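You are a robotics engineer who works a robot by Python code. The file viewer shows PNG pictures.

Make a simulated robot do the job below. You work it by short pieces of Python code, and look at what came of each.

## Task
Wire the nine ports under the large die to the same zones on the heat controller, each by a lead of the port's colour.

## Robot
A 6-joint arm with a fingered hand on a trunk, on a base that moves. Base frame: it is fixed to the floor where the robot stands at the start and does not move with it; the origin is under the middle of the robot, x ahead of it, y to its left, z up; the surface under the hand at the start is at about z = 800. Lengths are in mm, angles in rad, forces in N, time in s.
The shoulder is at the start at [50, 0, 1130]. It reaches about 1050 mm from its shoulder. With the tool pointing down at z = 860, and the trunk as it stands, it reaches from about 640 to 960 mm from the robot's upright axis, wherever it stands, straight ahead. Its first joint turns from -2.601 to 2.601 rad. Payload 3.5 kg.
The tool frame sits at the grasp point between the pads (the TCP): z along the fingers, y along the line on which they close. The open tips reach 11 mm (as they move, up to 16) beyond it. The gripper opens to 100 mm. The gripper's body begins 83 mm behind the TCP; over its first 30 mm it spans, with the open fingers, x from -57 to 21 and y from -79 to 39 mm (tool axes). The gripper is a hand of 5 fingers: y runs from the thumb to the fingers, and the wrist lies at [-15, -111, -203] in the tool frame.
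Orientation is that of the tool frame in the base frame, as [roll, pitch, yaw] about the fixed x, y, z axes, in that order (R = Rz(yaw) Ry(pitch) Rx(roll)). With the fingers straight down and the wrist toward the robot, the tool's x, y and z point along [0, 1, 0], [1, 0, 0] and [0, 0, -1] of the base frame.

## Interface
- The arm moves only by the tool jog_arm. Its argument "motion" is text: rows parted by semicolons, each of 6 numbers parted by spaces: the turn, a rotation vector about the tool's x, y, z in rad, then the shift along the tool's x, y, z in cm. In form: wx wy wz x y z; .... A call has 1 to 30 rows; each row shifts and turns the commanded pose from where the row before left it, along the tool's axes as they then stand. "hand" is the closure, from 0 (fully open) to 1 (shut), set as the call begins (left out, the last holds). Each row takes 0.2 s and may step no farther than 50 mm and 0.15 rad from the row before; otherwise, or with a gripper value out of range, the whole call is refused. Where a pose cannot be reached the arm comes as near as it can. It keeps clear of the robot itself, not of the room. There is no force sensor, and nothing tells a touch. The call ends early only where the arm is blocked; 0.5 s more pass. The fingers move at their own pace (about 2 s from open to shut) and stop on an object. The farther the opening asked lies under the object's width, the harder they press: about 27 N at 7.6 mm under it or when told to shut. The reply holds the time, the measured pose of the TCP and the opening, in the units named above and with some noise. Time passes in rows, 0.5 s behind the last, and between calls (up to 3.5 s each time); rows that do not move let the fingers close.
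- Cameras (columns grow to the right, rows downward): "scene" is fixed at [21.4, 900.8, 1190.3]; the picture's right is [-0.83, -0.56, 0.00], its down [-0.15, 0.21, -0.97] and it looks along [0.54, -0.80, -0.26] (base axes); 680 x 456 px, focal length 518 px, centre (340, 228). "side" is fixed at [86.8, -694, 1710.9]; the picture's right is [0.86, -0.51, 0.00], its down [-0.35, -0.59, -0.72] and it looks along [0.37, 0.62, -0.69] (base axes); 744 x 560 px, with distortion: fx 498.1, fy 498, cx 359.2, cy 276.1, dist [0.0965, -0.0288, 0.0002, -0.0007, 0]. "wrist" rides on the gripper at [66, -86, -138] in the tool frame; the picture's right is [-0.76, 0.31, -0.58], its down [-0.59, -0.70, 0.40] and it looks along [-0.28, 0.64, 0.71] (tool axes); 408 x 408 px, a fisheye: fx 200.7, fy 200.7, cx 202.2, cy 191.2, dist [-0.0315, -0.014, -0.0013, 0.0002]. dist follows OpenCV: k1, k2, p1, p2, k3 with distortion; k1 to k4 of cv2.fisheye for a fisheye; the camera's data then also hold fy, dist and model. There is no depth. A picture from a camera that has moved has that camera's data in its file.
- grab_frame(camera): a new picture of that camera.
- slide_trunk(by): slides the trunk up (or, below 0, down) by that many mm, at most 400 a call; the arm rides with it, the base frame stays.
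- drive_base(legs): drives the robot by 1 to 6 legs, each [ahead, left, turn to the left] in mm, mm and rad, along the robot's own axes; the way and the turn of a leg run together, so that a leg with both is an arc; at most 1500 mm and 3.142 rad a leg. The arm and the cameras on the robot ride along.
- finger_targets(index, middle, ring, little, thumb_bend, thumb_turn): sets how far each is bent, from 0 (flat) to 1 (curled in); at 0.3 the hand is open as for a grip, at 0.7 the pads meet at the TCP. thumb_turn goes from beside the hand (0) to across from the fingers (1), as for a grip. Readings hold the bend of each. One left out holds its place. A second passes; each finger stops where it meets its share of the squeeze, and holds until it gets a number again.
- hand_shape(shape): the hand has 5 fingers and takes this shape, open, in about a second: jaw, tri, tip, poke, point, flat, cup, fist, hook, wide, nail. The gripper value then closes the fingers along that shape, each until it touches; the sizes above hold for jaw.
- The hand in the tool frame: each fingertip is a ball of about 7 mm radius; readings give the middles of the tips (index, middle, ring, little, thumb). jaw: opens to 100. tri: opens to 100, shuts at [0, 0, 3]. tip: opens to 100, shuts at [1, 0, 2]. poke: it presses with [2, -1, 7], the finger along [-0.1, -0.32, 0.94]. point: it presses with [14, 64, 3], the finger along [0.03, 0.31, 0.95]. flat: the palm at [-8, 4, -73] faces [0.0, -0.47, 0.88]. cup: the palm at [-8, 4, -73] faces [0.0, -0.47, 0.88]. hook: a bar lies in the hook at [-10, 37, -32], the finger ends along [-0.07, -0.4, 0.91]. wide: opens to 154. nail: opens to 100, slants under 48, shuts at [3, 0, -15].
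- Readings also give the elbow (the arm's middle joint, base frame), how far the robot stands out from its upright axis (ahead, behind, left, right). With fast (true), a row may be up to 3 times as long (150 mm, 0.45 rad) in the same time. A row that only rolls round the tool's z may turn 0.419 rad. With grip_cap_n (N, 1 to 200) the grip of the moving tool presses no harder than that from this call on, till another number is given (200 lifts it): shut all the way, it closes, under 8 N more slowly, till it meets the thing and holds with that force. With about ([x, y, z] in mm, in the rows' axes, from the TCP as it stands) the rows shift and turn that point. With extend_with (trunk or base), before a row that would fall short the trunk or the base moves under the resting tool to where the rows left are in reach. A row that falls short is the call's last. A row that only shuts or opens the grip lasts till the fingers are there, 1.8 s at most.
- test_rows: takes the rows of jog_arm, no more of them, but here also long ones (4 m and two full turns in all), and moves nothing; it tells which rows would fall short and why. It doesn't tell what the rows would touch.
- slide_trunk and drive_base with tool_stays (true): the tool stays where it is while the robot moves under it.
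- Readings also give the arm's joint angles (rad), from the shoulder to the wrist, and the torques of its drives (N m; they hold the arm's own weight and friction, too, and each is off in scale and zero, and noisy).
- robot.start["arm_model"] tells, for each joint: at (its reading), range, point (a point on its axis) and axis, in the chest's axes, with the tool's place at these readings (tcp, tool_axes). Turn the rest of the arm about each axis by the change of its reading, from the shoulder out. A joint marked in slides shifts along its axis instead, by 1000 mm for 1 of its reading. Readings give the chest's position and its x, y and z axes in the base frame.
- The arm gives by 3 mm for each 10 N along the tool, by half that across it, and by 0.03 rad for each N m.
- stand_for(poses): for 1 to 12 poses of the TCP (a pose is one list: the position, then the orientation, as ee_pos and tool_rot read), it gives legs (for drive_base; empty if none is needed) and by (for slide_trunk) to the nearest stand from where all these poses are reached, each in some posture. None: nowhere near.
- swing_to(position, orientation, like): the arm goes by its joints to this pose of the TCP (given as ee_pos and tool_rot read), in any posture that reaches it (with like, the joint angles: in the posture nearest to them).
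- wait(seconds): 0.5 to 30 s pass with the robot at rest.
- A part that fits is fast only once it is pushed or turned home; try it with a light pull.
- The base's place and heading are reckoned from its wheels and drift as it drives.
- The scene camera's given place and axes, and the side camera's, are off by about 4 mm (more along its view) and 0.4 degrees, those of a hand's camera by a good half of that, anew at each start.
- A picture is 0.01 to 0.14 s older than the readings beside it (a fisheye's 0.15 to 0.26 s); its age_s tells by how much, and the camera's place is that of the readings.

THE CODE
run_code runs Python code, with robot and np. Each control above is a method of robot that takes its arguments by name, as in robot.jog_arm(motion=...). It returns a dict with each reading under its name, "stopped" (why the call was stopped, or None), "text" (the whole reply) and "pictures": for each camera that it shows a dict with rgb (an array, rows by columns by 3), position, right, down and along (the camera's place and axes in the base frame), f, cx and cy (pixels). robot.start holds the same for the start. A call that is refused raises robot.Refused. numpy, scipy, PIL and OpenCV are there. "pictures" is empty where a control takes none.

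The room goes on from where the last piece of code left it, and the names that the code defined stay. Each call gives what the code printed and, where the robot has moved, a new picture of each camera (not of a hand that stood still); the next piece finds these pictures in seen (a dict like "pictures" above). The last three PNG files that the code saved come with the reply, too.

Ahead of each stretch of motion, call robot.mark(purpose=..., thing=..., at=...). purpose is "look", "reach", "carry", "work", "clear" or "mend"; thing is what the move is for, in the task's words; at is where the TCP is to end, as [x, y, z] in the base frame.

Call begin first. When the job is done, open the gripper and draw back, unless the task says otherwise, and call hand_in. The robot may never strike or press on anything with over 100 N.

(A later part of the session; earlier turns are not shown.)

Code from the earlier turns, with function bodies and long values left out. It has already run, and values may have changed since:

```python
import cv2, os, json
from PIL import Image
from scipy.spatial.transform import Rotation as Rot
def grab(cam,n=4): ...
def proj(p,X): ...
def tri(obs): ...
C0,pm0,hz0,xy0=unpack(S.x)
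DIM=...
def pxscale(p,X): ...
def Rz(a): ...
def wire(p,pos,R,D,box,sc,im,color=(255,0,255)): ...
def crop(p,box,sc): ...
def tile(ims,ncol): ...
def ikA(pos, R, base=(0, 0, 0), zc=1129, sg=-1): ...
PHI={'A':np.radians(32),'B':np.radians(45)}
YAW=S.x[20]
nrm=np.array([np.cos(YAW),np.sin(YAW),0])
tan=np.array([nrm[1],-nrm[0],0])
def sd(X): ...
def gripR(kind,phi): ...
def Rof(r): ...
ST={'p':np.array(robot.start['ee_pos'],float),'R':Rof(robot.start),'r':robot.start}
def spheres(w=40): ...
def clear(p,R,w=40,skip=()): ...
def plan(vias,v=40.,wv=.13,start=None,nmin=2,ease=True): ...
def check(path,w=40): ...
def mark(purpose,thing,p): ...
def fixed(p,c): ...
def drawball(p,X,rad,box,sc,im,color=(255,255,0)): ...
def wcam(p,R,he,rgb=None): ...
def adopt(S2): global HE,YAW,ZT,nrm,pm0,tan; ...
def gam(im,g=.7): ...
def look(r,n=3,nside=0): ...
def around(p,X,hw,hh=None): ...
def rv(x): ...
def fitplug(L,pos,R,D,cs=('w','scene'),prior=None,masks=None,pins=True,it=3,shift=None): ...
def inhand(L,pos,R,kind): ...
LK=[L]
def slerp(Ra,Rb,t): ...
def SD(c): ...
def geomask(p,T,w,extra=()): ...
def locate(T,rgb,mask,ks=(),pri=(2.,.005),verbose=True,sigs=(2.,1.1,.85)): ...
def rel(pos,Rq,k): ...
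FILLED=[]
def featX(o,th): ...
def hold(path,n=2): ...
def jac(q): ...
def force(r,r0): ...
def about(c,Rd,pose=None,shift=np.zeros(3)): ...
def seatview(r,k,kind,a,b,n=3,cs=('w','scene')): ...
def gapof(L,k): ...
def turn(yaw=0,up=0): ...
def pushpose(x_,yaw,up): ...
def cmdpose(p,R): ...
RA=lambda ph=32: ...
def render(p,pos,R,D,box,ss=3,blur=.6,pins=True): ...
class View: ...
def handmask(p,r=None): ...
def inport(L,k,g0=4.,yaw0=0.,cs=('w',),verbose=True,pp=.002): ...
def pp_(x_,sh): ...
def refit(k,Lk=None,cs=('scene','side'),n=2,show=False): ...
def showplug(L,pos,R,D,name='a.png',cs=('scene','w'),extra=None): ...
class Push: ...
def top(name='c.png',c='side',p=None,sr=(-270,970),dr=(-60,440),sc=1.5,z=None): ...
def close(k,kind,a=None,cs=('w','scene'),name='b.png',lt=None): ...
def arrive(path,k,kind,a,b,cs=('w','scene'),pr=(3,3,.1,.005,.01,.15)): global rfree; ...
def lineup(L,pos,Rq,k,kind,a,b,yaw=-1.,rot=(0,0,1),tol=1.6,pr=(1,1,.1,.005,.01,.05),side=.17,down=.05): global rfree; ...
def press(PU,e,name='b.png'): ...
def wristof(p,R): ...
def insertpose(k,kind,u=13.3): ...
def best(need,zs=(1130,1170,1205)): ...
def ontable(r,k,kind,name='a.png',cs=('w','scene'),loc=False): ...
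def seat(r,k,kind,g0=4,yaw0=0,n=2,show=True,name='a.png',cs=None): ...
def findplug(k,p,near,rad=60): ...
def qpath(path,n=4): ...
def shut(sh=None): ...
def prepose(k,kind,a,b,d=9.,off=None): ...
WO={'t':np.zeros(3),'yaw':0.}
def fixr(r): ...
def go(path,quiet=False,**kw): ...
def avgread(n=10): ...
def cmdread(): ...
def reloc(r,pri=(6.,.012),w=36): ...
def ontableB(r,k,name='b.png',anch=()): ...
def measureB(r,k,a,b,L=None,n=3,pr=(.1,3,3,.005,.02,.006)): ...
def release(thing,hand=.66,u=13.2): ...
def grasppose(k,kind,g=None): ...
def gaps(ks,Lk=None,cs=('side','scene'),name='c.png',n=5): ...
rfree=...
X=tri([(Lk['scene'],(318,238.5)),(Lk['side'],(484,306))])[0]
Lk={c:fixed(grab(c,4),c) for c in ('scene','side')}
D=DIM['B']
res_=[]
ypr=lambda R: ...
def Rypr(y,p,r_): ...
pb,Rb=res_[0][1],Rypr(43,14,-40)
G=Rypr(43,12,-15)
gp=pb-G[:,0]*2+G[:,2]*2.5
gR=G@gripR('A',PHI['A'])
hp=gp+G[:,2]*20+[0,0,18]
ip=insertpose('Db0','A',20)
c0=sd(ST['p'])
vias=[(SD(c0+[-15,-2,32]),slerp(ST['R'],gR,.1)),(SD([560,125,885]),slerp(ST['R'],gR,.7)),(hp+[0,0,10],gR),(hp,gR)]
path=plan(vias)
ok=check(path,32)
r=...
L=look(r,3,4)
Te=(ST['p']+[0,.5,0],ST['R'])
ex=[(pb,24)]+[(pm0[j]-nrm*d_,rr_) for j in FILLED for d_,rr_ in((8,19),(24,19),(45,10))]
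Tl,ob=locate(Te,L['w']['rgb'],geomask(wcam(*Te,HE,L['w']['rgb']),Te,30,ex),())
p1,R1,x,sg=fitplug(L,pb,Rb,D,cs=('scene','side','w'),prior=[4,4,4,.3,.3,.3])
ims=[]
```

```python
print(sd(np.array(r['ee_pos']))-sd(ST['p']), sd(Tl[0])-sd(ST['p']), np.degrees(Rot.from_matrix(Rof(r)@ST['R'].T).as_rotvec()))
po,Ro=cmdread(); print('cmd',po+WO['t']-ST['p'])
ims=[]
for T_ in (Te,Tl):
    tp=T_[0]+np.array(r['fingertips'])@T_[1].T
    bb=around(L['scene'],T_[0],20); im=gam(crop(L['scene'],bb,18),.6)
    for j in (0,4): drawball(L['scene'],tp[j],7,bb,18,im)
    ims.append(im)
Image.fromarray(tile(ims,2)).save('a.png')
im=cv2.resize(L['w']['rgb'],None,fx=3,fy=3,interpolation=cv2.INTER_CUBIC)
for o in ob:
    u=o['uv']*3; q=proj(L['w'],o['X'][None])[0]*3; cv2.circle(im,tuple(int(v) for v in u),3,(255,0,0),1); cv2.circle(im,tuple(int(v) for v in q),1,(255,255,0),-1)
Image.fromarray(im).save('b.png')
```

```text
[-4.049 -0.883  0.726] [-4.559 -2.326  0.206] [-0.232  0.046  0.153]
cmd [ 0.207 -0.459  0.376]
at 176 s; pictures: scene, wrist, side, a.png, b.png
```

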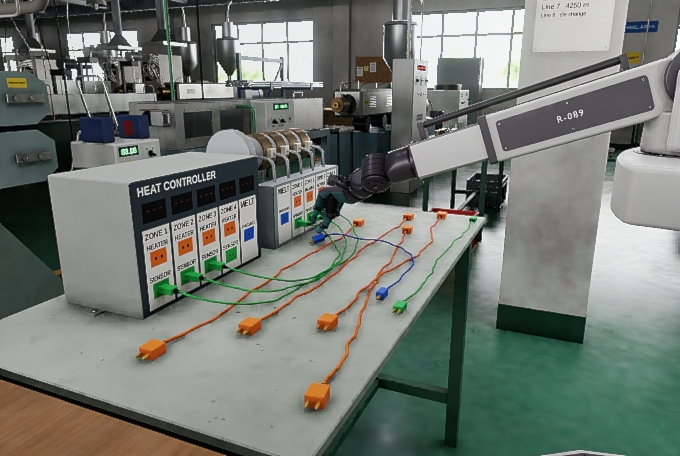

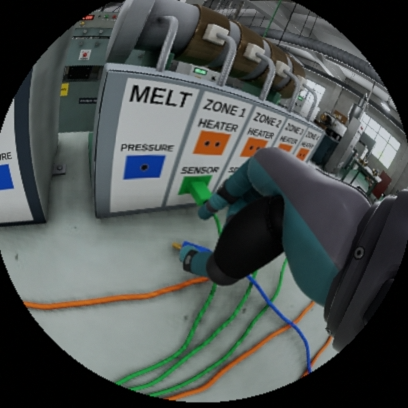

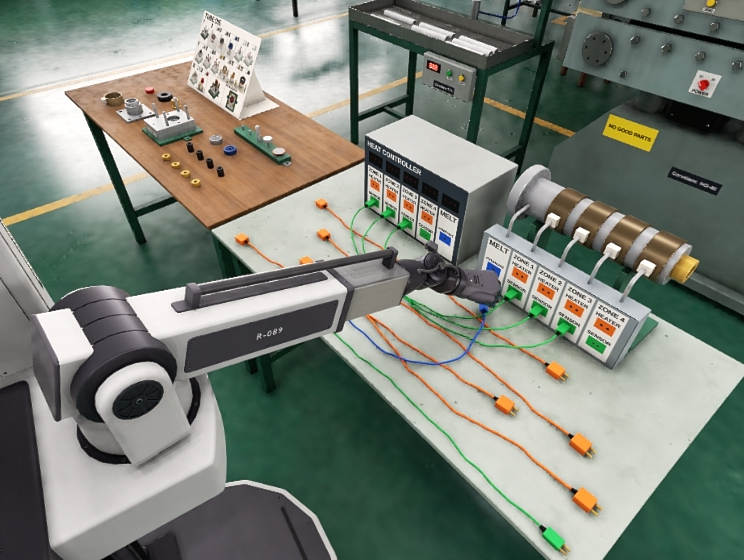

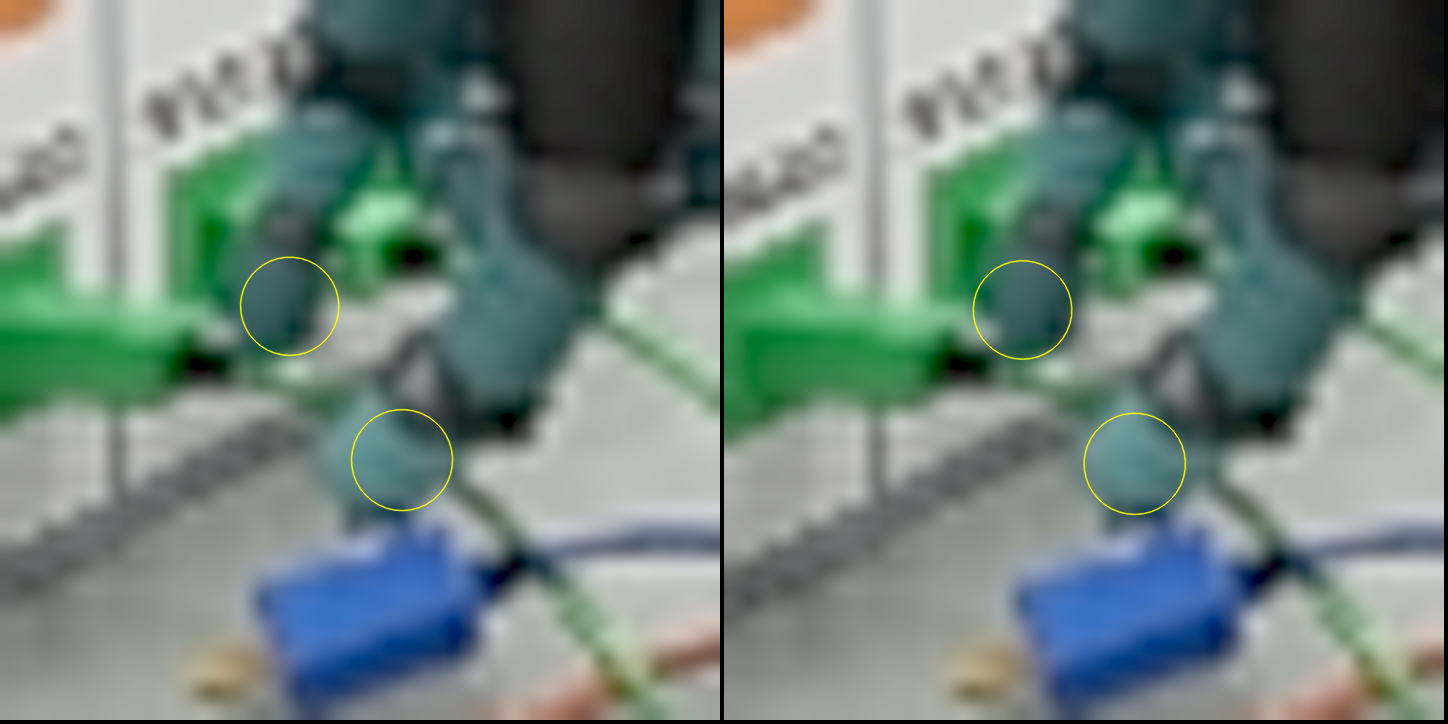

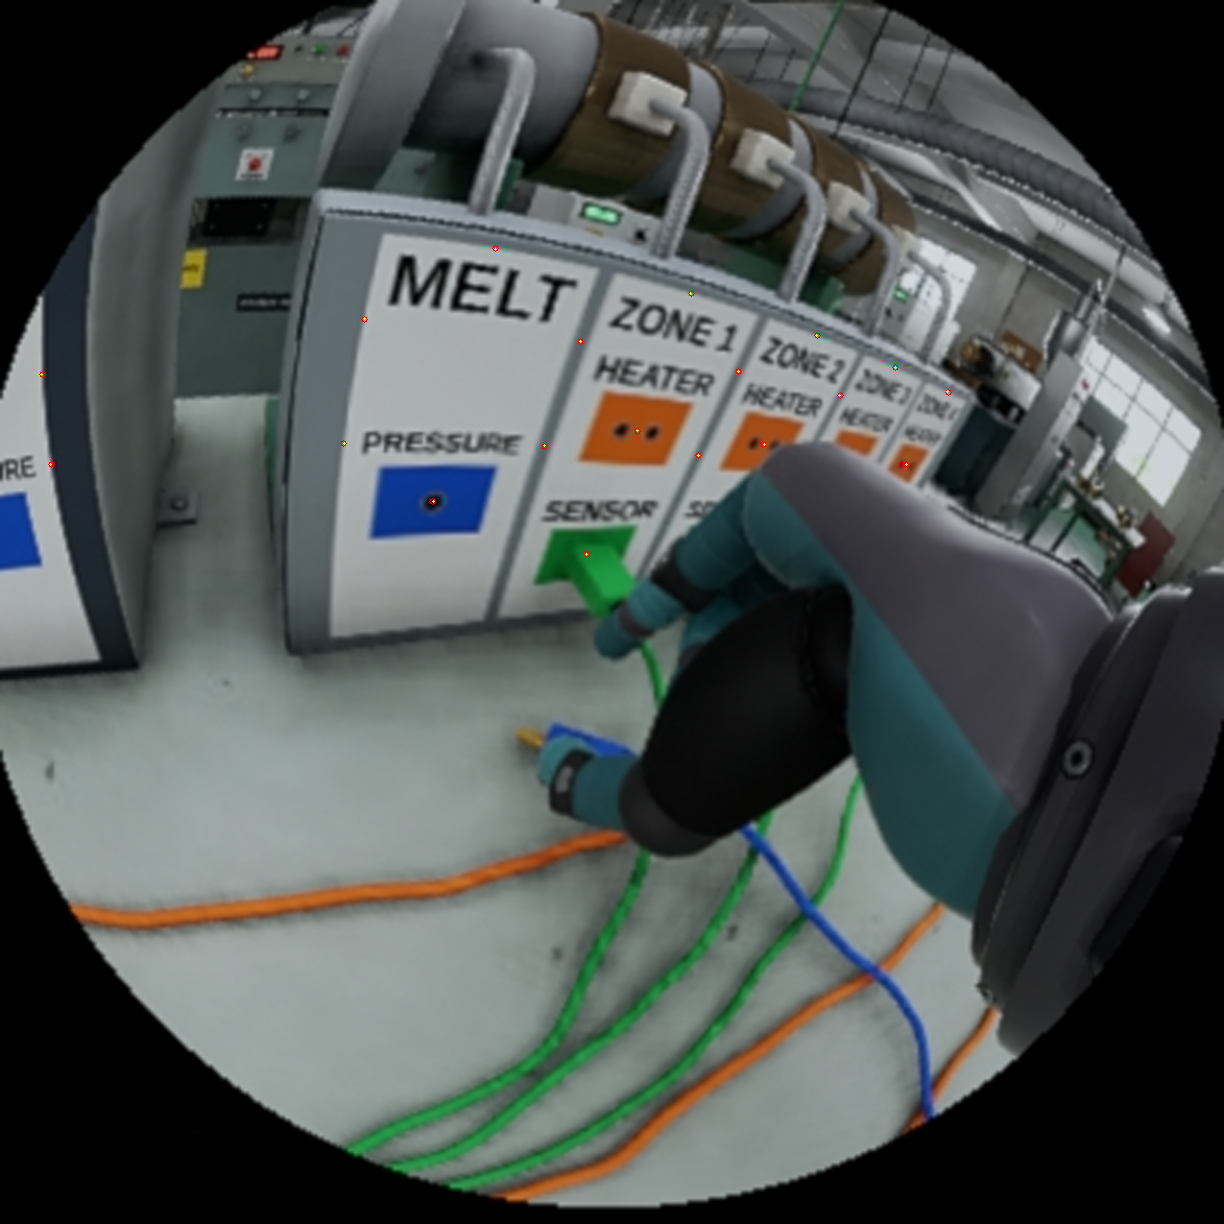

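```python
from scipy.interpolate import interp1d
sp=(np.array([(1760,235),(1700,285),(1640,335),(1590,375),(1540,408),(1480,435),(1420,447)],float)-[1208,0])/12+[459,280]
cp=(np.array([(800,163),(850,178),(900,205),(960,245),(1010,295),(1050,345),(1085,385),(1120,450),(1180,545)],float)-[604,0])/13+[296,212]
cpi=interp1d(np.arange(len(cp)),cp,axis=0)(np.linspace(0,len(cp)-1,120)); C=[]
for u in sp:
    cands=[tri([(L['side'],tuple(u)),(L['scene'],tuple(v))]) for v in cpi]; b_=min(cands,key=lambda t:np.sum(np.square(t[1]))); C.append(b_[0]); print(sd(b_[0]).round(1),np.round(b_[1],2).ravel())
C=np.array([pm0['Dg1']-nrm*30,pm0['Dg1']-nrm*40]+C); Cd=interp1d(np.arange(len(C)),C,axis=0)(np.linspace(0,len(C)-1,100))
pb,Rb=p1,R1
for ro in (-10,-20,-28):
  for pt in (17,8):
    for af in (1,3,5):
      G=Rypr(37,pt,ro); gp=pb-Rb[:,0]*af+G[:,2]*2.6; gR=G@gripR('A',PHI['A']); out=[]
      for w in (28,16):
        Sx=spheres(w); c=gp+Sx[:,:3]@gR.T; dd=np.linalg.norm(c[:,None]-Cd[None],axis=2).min(1)-Sx[:,3]-2.5
        out.append((dd[[4,5,6]].round(0).tolist(),int(dd.argmin()),clear(gp,gR,w)['table'][0]))
      print(ro,pt,af,out)
print(r['robot x, y, heading'],r['chest position'])
```

```text
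[509.6  38.2 840.9] [-0.18  0.35 -0.25 -0.26]
[508.4  53.9 837.5] [ 0.01 -0.02  0.01  0.01]
[506.7  69.  831.7] [-0.04  0.08 -0.06 -0.06]
[504.5  80.2 826.1] [-0.02  0.05 -0.03 -0.03]
[501.   89.9 820.5] [-0.02  0.04 -0.03 -0.03]
[495.2  99.7 814.8] [ 0. -0.  0.  0.]
[488.1 108.7 811.5] [-0.02  0.04 -0.03 -0.03]
-10 17 1 [([9.0, -3.0, 7.0], 5, 3.2), ([11.0, 1.0, 7.0], 5, 4.2)]
-10 17 3 [([8.0, -4.0, 8.0], 5, 3.8), ([10.0, 0.0, 8.0], 5, 4.8)]
-10 17 5 [([6.0, -4.0, 9.0], 5, 4.4), ([8.0, -1.0, 9.0], 5, 5.4)]
-10 8 1 [([9.0, -5.0, 7.0], 5, 3.3), ([11.0, -1.0, 7.0], 5, 4.3)]
-10 8 3 [([7.0, -5.0, 8.0], 5, 3.9), ([9.0, -2.0, 8.0], 5, 4.9)]
-10 8 5 [([5.0, -5.0, 10.0], 5, 4.5), ([7.0, -2.0, 10.0], 5, 5.6)]
-20 17 1 [([8.0, 2.0, 13.0], 5, -0.2), ([11.0, 5.0, 13.0], 5, 1.8)]
-20 17 3 [([7.0, 1.0, 14.0], 5, 0.4), ([9.0, 4.0, 14.0], 5, 2.4)]
-20 17 5 [([5.0, 1.0, 14.0], 5, 1.0), ([8.0, 4.0, 14.0], 5, 3.0)]
-20 8 1 [([7.0, -0.0, 13.0], 5, -0.2), ([10.0, 3.0, 13.0], 5, 1.8)]
-20 8 3 [([5.0, -0.0, 14.0], 5, 0.4), ([8.0, 2.0, 14.0], 5, 2.4)]
-20 8 5 [([4.0, -0.0, 14.0], 5, 1.0), ([7.0, 2.0, 14.0], 5, 3.0)]
-28 17 1 [([8.0, 6.0, 18.0], 5, -2.8), ([11.0, 8.0, 18.0], 5, -0.1)]
-28 17 3 [([6.0, 5.0, 18.0], 5, -2.2), ([9.0, 8.0, 18.0], 5, 0.5)]
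-28 17 5 [([5.0, 5.0, 19.0], 4, -1.6), ([8.0, 7.0, 19.0], 5, 1.1)]
-28 8 1 [([6.0, 4.0, 17.0], 5, -2.9), ([10.0, 6.0, 17.0], 5, -0.2)]
-28 8 3 [([5.0, 4.0, 18.0], 5, -2.3), ([8.0, 6.0, 18.0], 5, 0.5)]
-28 8 5 [([3.0, 4.0, 19.0], 4, -1.7), ([6.0, 5.0, 19.0], 5, 1.1)]
[-24.7, -191.7, 0.007] [-25.5, -189.8, 1206.5]
at 176 s; pictures: none, as the robot has not moved
```

```python
G=Rypr(37,17,-19); gp=pb-Rb[:,0]*3.5+G[:,2]*3.4; gR=G@gripR('A',PHI['A']); off=(Tl[0]-ST['p'])*.6; gc=gp-off
path=plan([(gc+G[:,2]*16,gR),(gc,gR)],v=14); check(path,28)
r=go(hold(path),quiet=True)
def seeA(r,pb,Rb,w=28,cs=('scene','side','w'),prior=[4,4,4,.3,.3,.3],name='a.png',k='B'):
    D=DIM[k]; L=look(r,3,3); LK.append(L); Te=(np.array(r['ee_pos']),ST['R']); ex=[(pb,24)]+[(pm0[j]-nrm*d_,rr_) for j in FILLED for d_,rr_ in((8,19),(24,19),(45,10))]
    Tl,ob=locate(Te,L['w']['rgb'],geomask(wcam(*Te,HE,L['w']['rgb']),Te,w,ex),()); L['T']=Tl; L['w']=wcam(*Tl,HE,L['w']['rgb'])
    p1,R1,x,sg=fitplug(L,pb,Rb,D,cs=cs,prior=prior); a,b=inhand(L,p1,R1,'A'); print(sd(p1).round(1),ypr(R1),'in hand',a.round(1),np.degrees(b).round(1),'true-cmd sdz',(sd(Tl[0])-sd(ST['p'])).round(1))
    showplug(L,p1,R1,D,name=name,cs=('w','scene','side')); return L,p1,R1,a,b
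L,p1,R1,a,b=seeA(r,pb,Rb)
```

```text
5 rows; clearance {'diebox': (53.9, 4, 0), 'table': (1.5, 0, 4)} every row is in reach
locate sdz [-2.358 -0.797  0.772] rot [ 0.358  0.469 -0.071] sig [0.278 0.111 0.242] 18 obs; rms 0.68
[481.6  75.  813.7] [ 33.8  18.4 -31.9] in hand [ 2.8  0.1 -5. ] [-12.5   2.5  -2.3] true-cmd sdz [-3.1 -1.6  1.1]
at 178 s; pictures: scene, wrist, side, a.png
```

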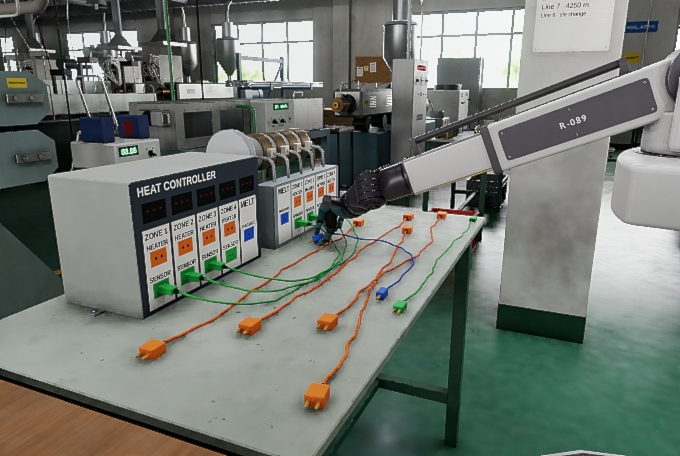

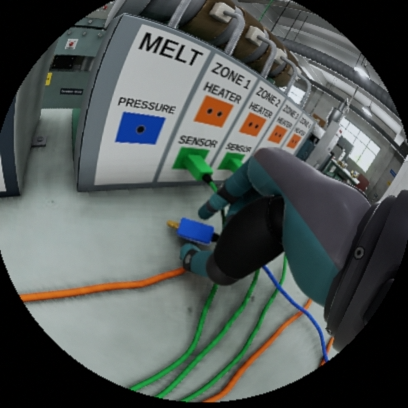

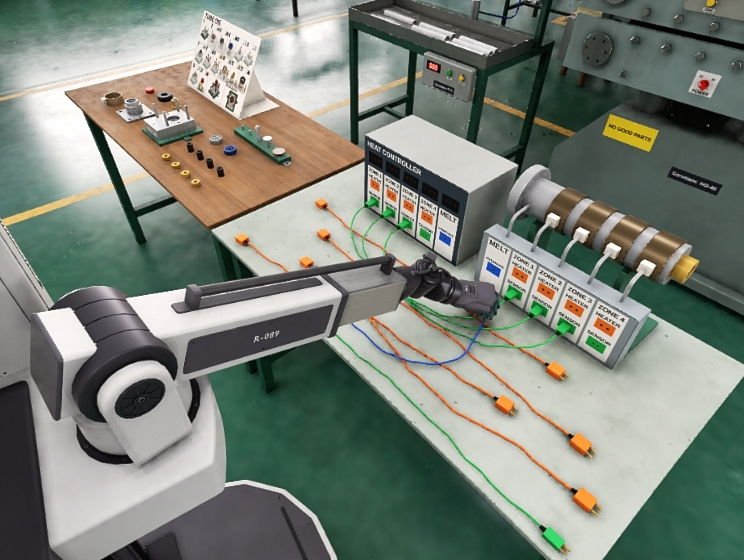

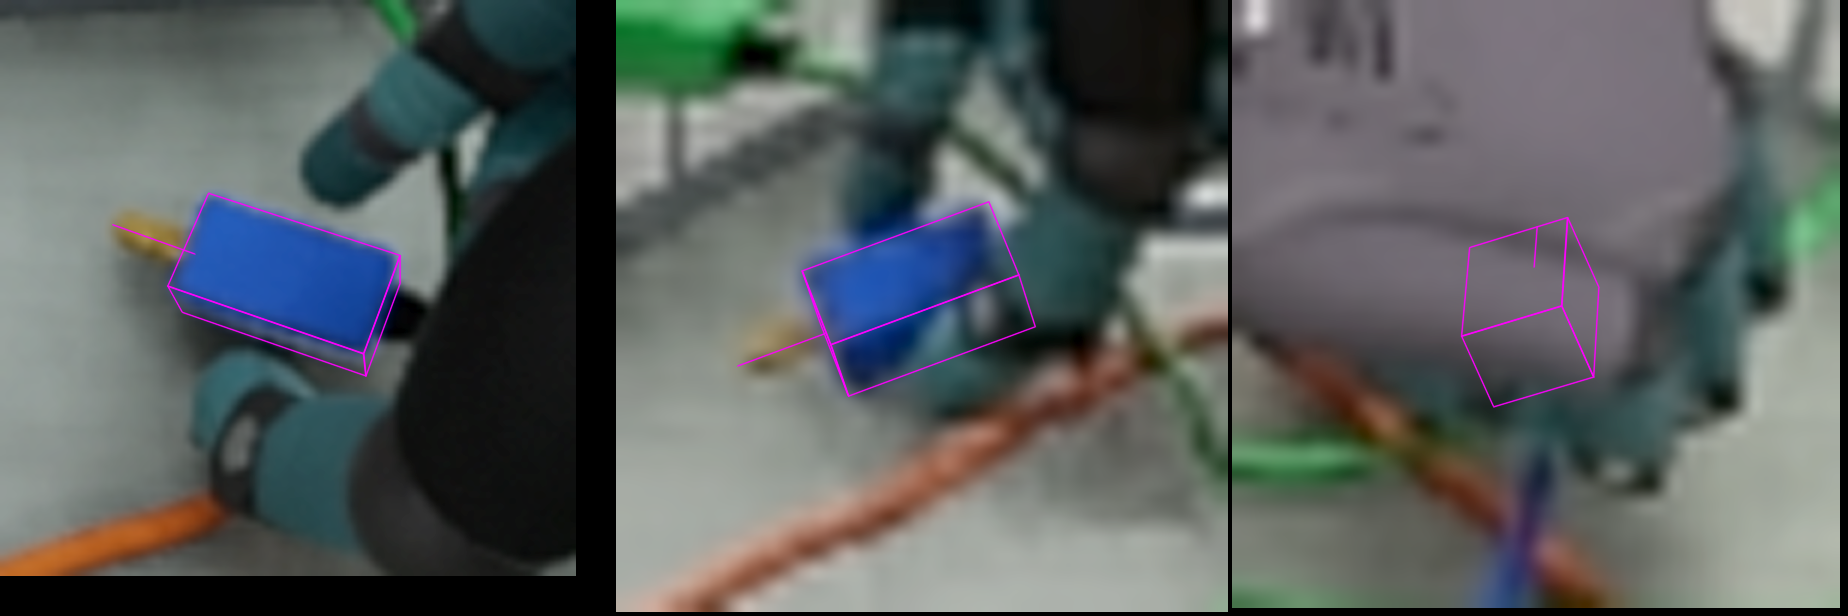

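```python
sh=-G[:,0]*1.2-G[:,2]*1.6
r=go([(ST['p']+sh*.4,ST['R']),(ST['p']+sh,ST['R']),(ST['p']+sh,ST['R']),(ST['p']+sh,ST['R'])],hand=1.,grip_cap_n=13,quiet=True); print(r['width'],r['fingertips'][0],r['fingertips'][4],r['bend'])
L,p1,R1,a,b=seeA(r,p1,Rypr(36,17,-22),w=16,cs=('w','scene'))
```

```text
16.2 [0.6, 15.2, 3.0] [0.0, -11.3, 1.7] [0.64, 1.0, 1.0, 1.0, 0.66, 1.0]
locate sdz [-1.333 -1.317  1.245] rot [ 0.311  0.377 -0.108] sig [0.275 0.11  0.239] 18 obs; rms 0.61
[482.5  75.1 816.8] [ 34.1  21.7 -18.9] in hand [ 2.9 -1.3 -0.1] [ 0.5  5.3 -1.2] true-cmd sdz [-2.4 -1.3  0.5]
at 181 s; pictures: scene, wrist, side, a.png
```

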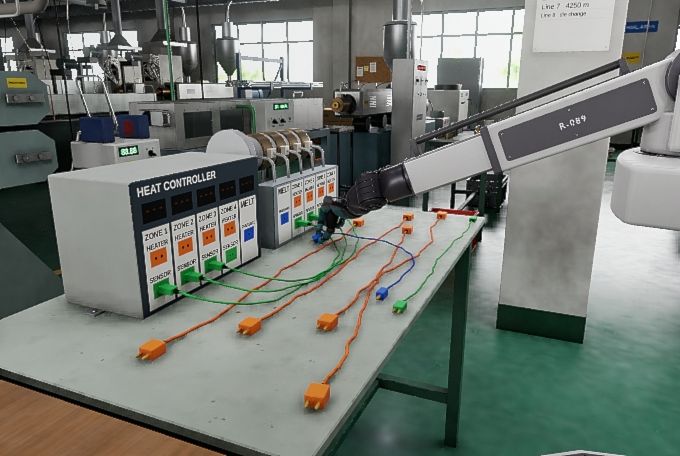

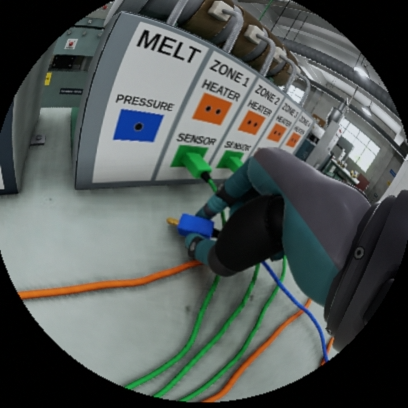

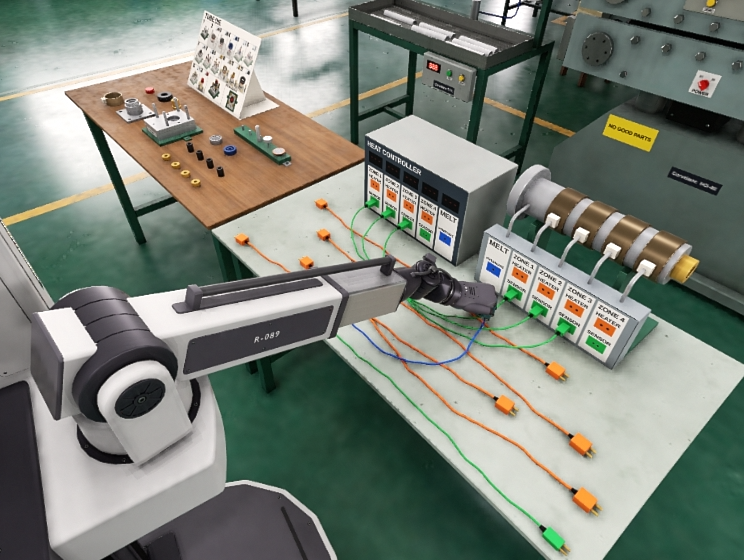

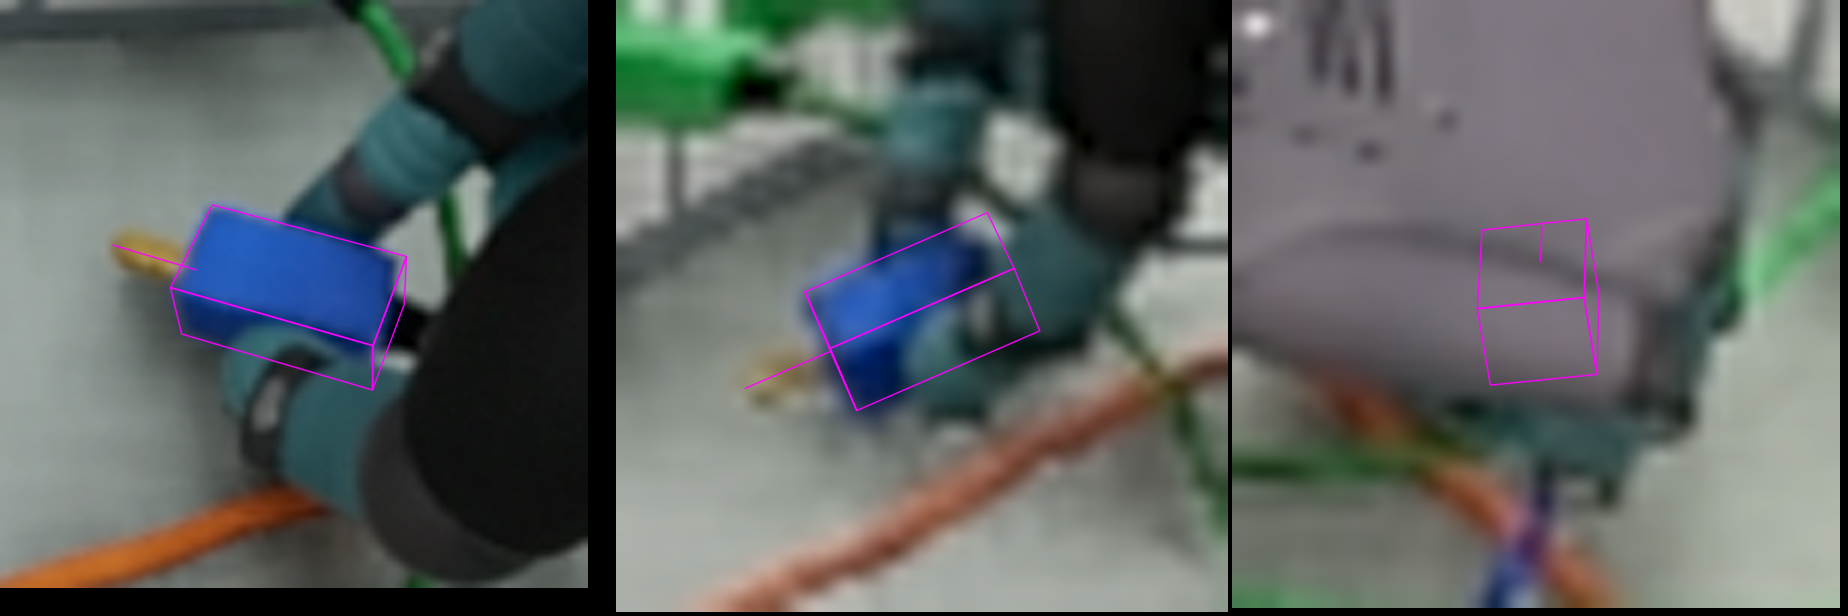

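```python
pe,Re=prepose('Db0','A',a,b,d=6.,off=np.array([.6,1.5,0.])); print(sd(pe))
vias=[(ST['p']+G[:,2]*12+[0,0,10],slerp(ST['R'],Re,.1)),(pe-nrm*20+tan*6-[0,0,4],slerp(ST['R'],Re,.85)),(pe-nrm*8,Re),(pe,Re)]
path=plan(vias,v=22,wv=.1); ok=check(path,16)
if ok:
    mark('carry','blue lead plug to the die melt port',pe); r,L,pos,Rq,a,b=arrive(path,'Db0','A',a,b,pr=(3,3,.5,.02,.04,.15))
```

```text
[439.879  38.966 869.054]
11 rows; clearance {'diebox': (29.6, 4, 10), 'table': (12.4, 0, 0)} every row is in reach
w 11.3 tips [0.8, 14.2, 2.7] [-0.2, -12.3, 1.8] q [-0.305, 1.285, 0.0, 0.197, -0.96, -0.934, 2.374]
locate sdz [-1.195 -2.638 -1.377] rot [ 0.065  0.041 -0.119] sig [0.072 0.071 0.114] 17 obs; rms 0.73
in hand [ 2.46 -0.65 -0.05] [ 0.5  5.3 -1.6] sig [0.11 0.18 0.28 0.01 0.01 0.  ]
pin tip ds 0.57 d 5.15 dz 0.68; roll/pitch/yaw [ 0.1 -0.1 -0.4]
free: pin tip ds 0.57 d 5.15 dz 0.68; roll/pitch/yaw [ 0.1 -0.1 -0.4] [0.118 0.18  0.295 0.01  0.005 0.001]
true-cmd [2.034 0.67  0.669]
at 183 s; pictures: scene, wrist, side, a.png
```

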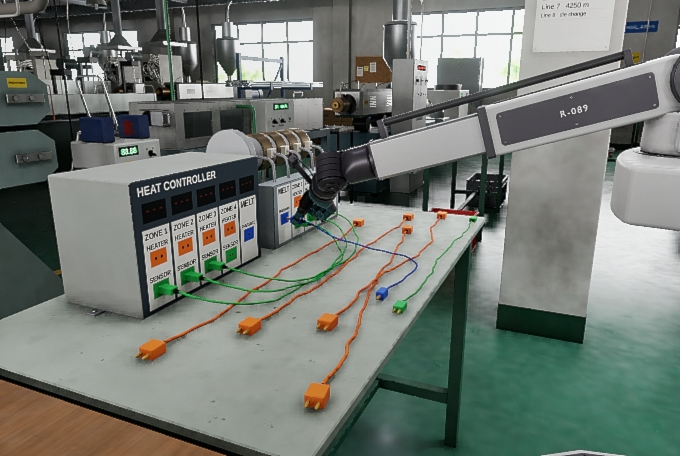

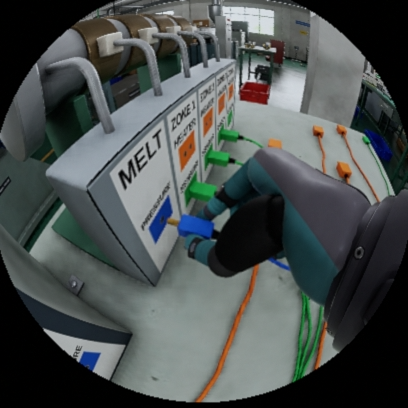

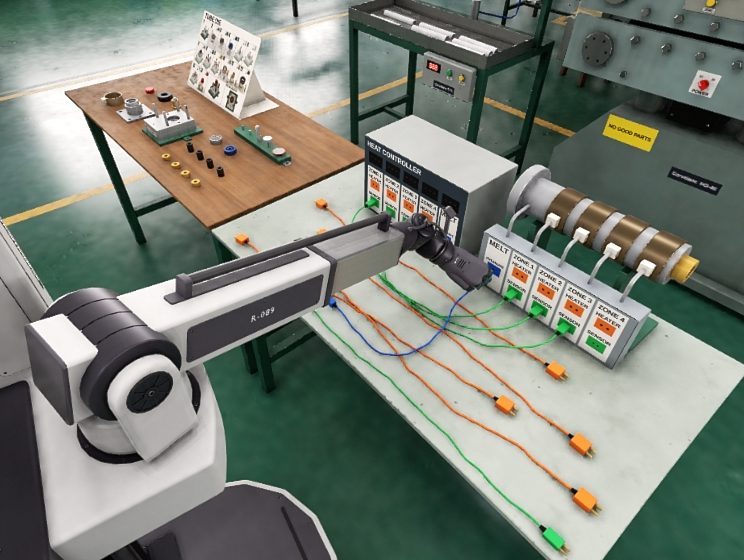

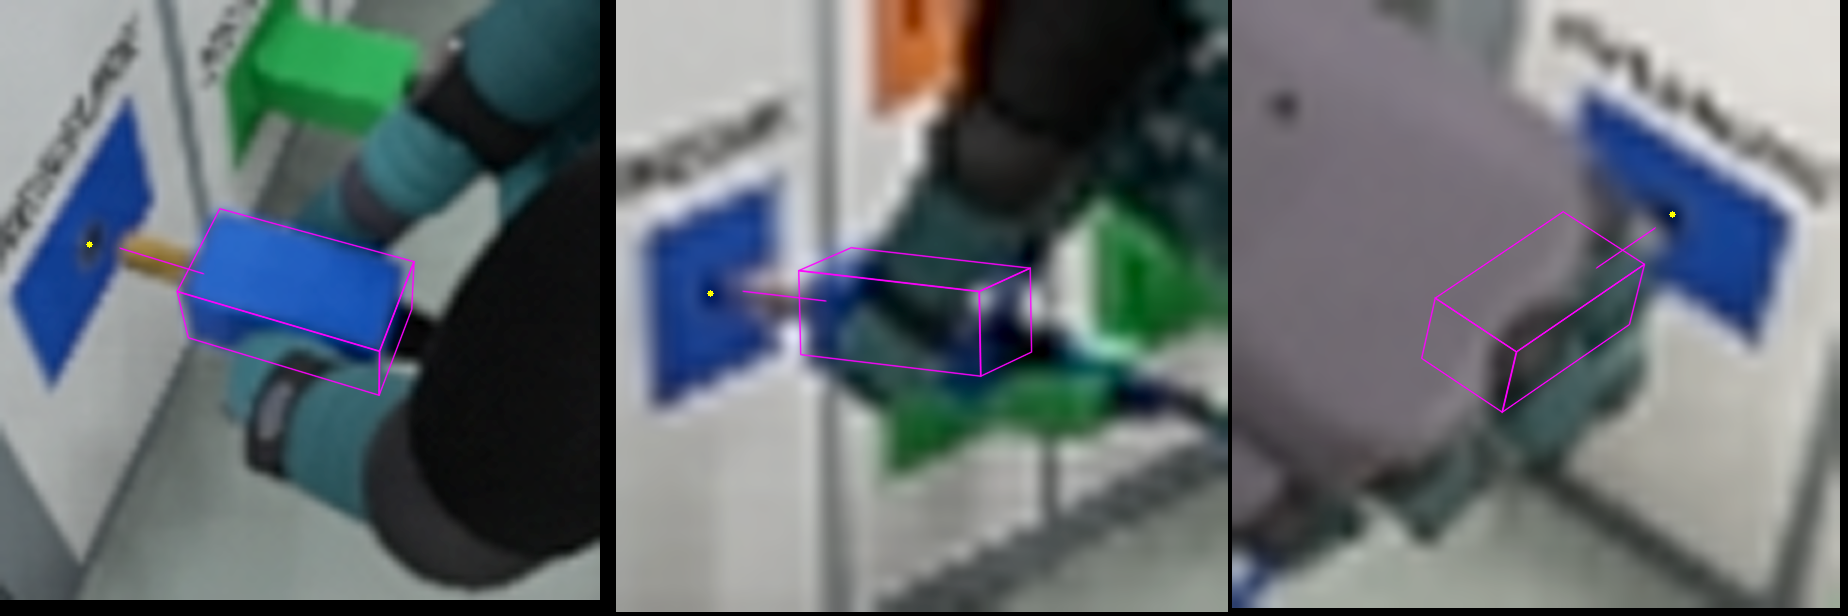

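```python
for j in ('Dg1','Dg2','Dg3'): print(j,end=' '); inport(L,j,.5,0,cs=('w',))
Image.fromarray(gam(crop(L['w'],(175,115,265,215),10),.7)).save('b.png')
def _run(s,us,ds=0.,dz=0.,n=2,**kw):
    r=go(hold([s.at(u,ds,dz) for u in us],n),quiet=True,**kw); s.u=us[-1]; print('u',us[-1],'F',force(r,rfree),'tips',r['fingertips'][0],r['fingertips'][4]); return r
Push.run=_run
PU=Push(L,pos,Rq,'Db0','A'); mark('work','blue lead plug into the die melt port',PU.at(13.3)[0])
r=PU.run([-3,-1,2,5,8]); L,x=seat(r,'Db0','A',6,0)
```

```text
Dg1 gap 0.24 yaw 0.2 pitch 0.0 ds 0.10 rms 0.36
Dg2 gap 0.35 yaw 0.3 pitch 0.0 ds 0.15 rms 0.48
Dg3 gap 0.53 yaw -1.4 pitch 0.0 ds 0.09 rms 0.48
u 8 F [-2.   7.4 -0.5] tips [0.8, 14.2, 2.7] [-0.5, -11.2, 1.9]
locate sdz [-0.471 -2.234  0.489] rot [0.283 0.112 0.219] sig [0.066 0.071 0.11 ] 17 obs; rms 0.63
gap 10.20 yaw -2.7 pitch -0.1 ds 0.03 rms 0.74
in hand [ 0.4 -0.   1.3] [ 0.3  5.2 -3.8] true-cmd [ 0.2 -0.  -0.2] tool sdz [-1.3 25.5 -1.4]
at 185 s; pictures: scene, wrist, side, b.png, a.png
```

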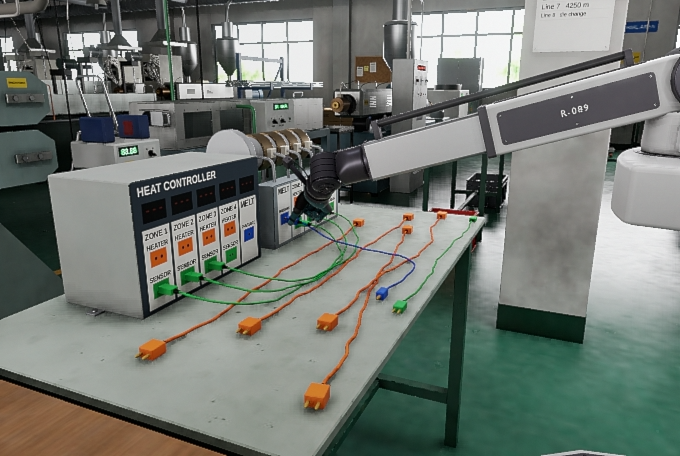

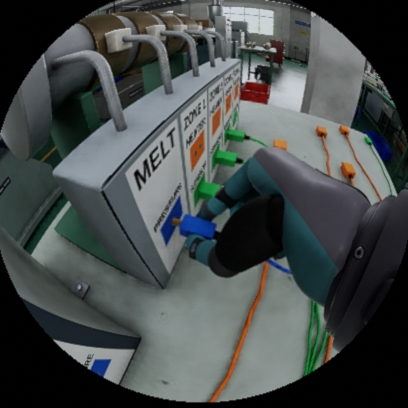

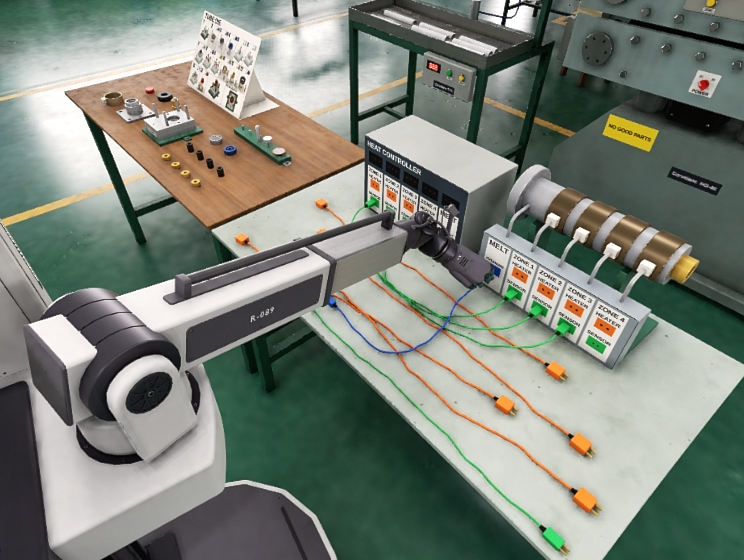

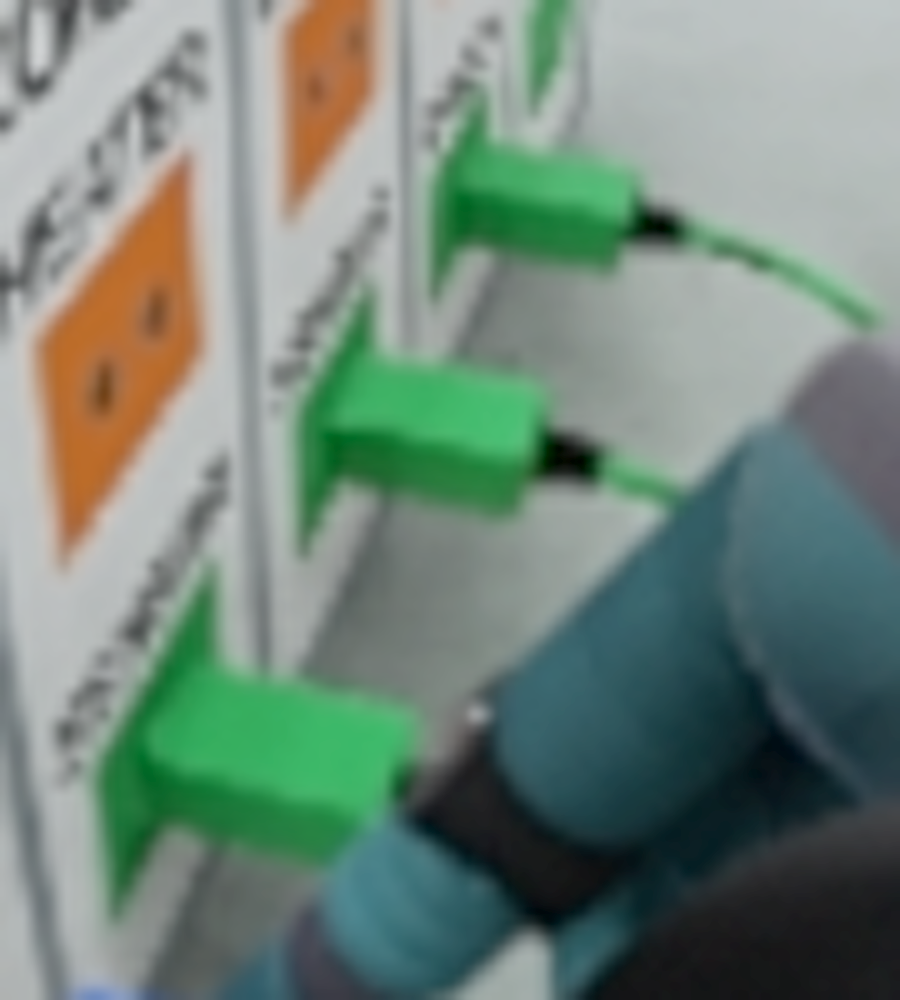

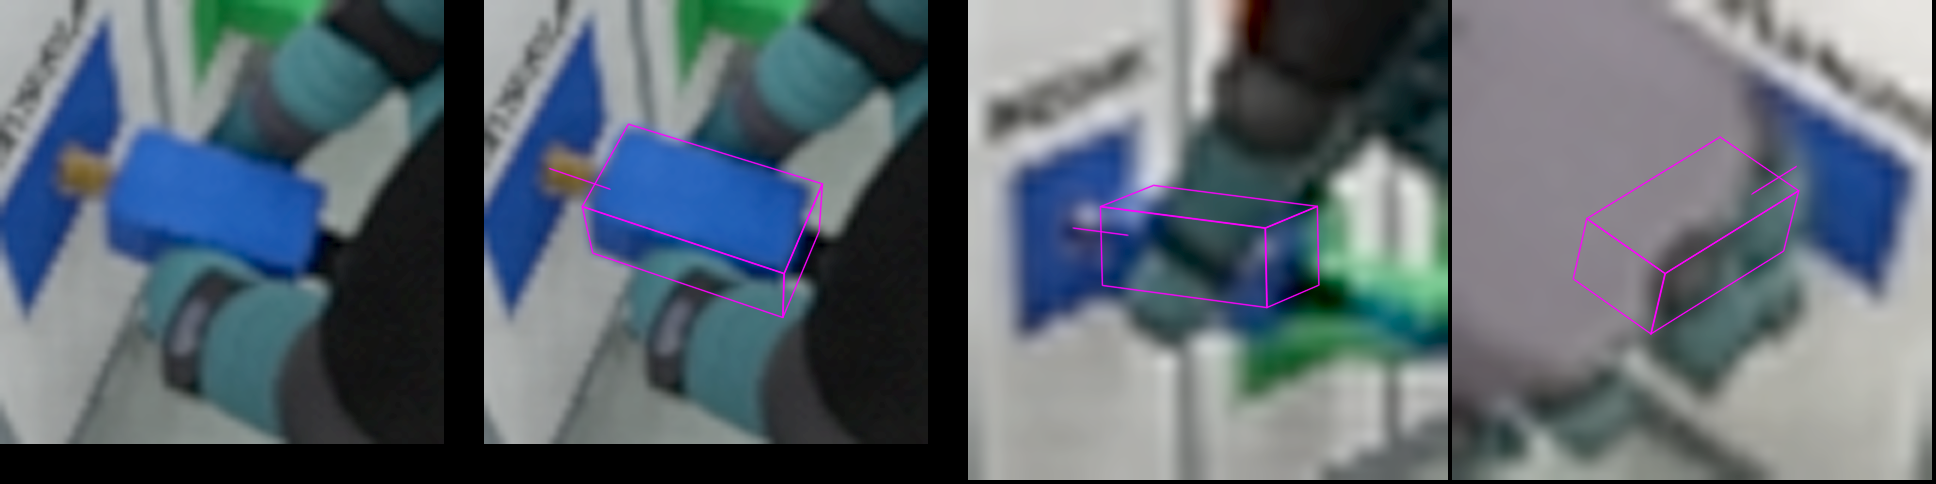

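```python
p2,R2,x2,sg=fitplug(L,*L['plug'],DIM['B'],cs=('w','scene'),prior=[3,3,3,.1,.15,.15]); print(rel(p2,R2,'Db0'),sg.round(2)); print(inhand(L,p2,R2,'A'))
p3,R3,x2,sg=fitplug(L,*L['plug'],DIM['B'],cs=('w',),prior=[3,3,3,.1,.15,.15],pins=False); print(rel(p3,R3,'Db0'),sg.round(2))
inport(L,'Db0',10,0,cs=('w',),pp=.05)
bb=around(L['w'],p2,34); im=gam(crop(L['w'],bb,13),.6); im2=im.copy(); wire(L['w'],p2,R2,DIM['B'],bb,13,im2); Image.fromarray(tile([im,im2],2)).save('a.png'); print(DIM)
```

```text
pin tip ds 0.26 d -4.07 dz -0.18; roll/pitch/yaw [ 0.8 -0.3 -3. ] [0.15 0.2  0.32 0.01 0.01 0.01]
(array([ 0.624, -0.017,  1.021]), array([ 0.02 ,  0.088, -0.073]))
pin tip ds 1.37 d -4.25 dz -2.95; roll/pitch/yaw [ 0.4  2.2 -3.5] [0.19 0.29 0.47 0.01 0.01 0.01]
gap 9.04 yaw 0.9 pitch -6.2 ds 0.09 rms 0.69
{'G': {'L': 29.6, 'W': 18.3, 'H': 10.0, 'sp': 9.4, 'pr': 1.9, 'pl': 13.3}, 'O': {'L': 29.6, 'W': 25.1, 'H': 15.3, 'sp': 14.1, 'pr': 2.0, 'pl': 13.2}, 'B': {'L': np.float64(29.97), 'W': np.float64(15.59), 'H': np.float64(12.68), 'sp': 0, 'pr': np.float64(2.78), 'pl': np.float64(14.08)}}
at 185 s; pictures: a.png
```

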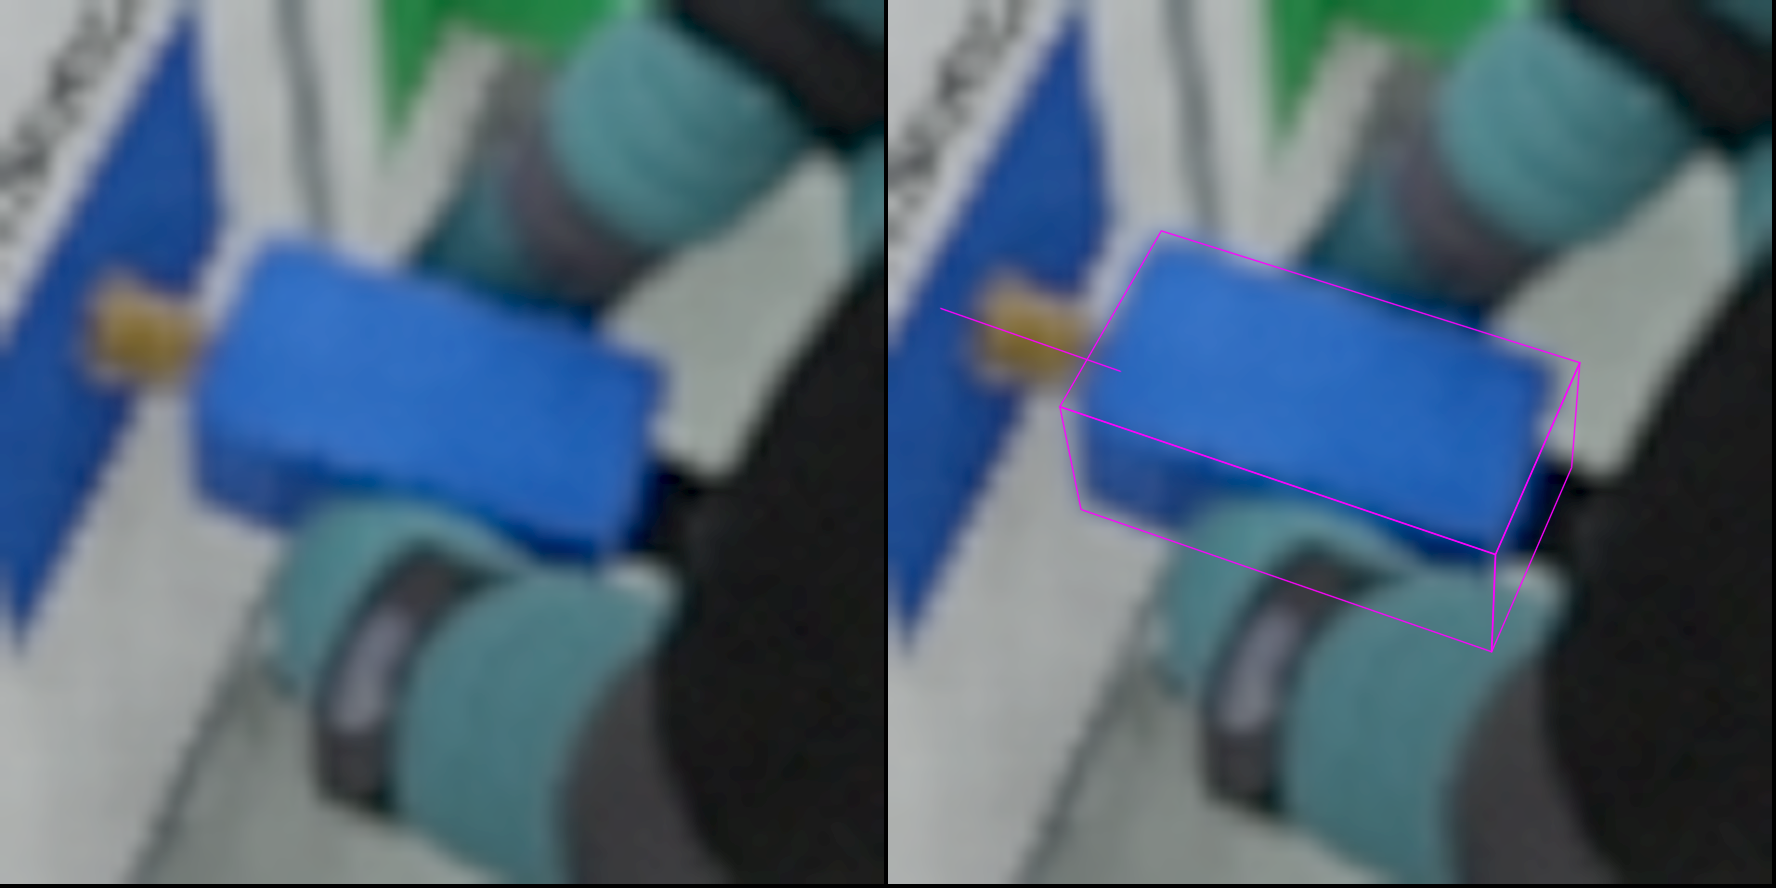

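```python
PU.adj=tan*.7+[0,0,1.3]
r=PU.run([8,10.5,13],grip_cap_n=24); L,x=seat(r,'Db0','A',5,0); inport(L,'Db0',x[0],0,cs=('w',),pp=.05);
```

```text
u 13 F [-1.8 15.1  0.1] tips [0.8, 14.2, 2.7] [-1.4, -9.5, 2.2]
locate sdz [-1.598 -2.166 -0.2  ] rot [ 0.148 -0.014  0.055] sig [0.063 0.071 0.111] 17 obs; rms 0.72
gap 6.81 yaw 0.0 pitch -0.1 ds -0.03 rms 0.72
in hand [ 0.4 -1.5 -0.5] [ 0.6  5.1 -0.7] true-cmd [-1.6 -0.3  0.5] tool sdz [-1.5 22.3  0.4]
gap 5.92 yaw 3.1 pitch -5.1 ds 0.00 rms 0.67
at 186 s; pictures: scene, wrist, side, a.png
```

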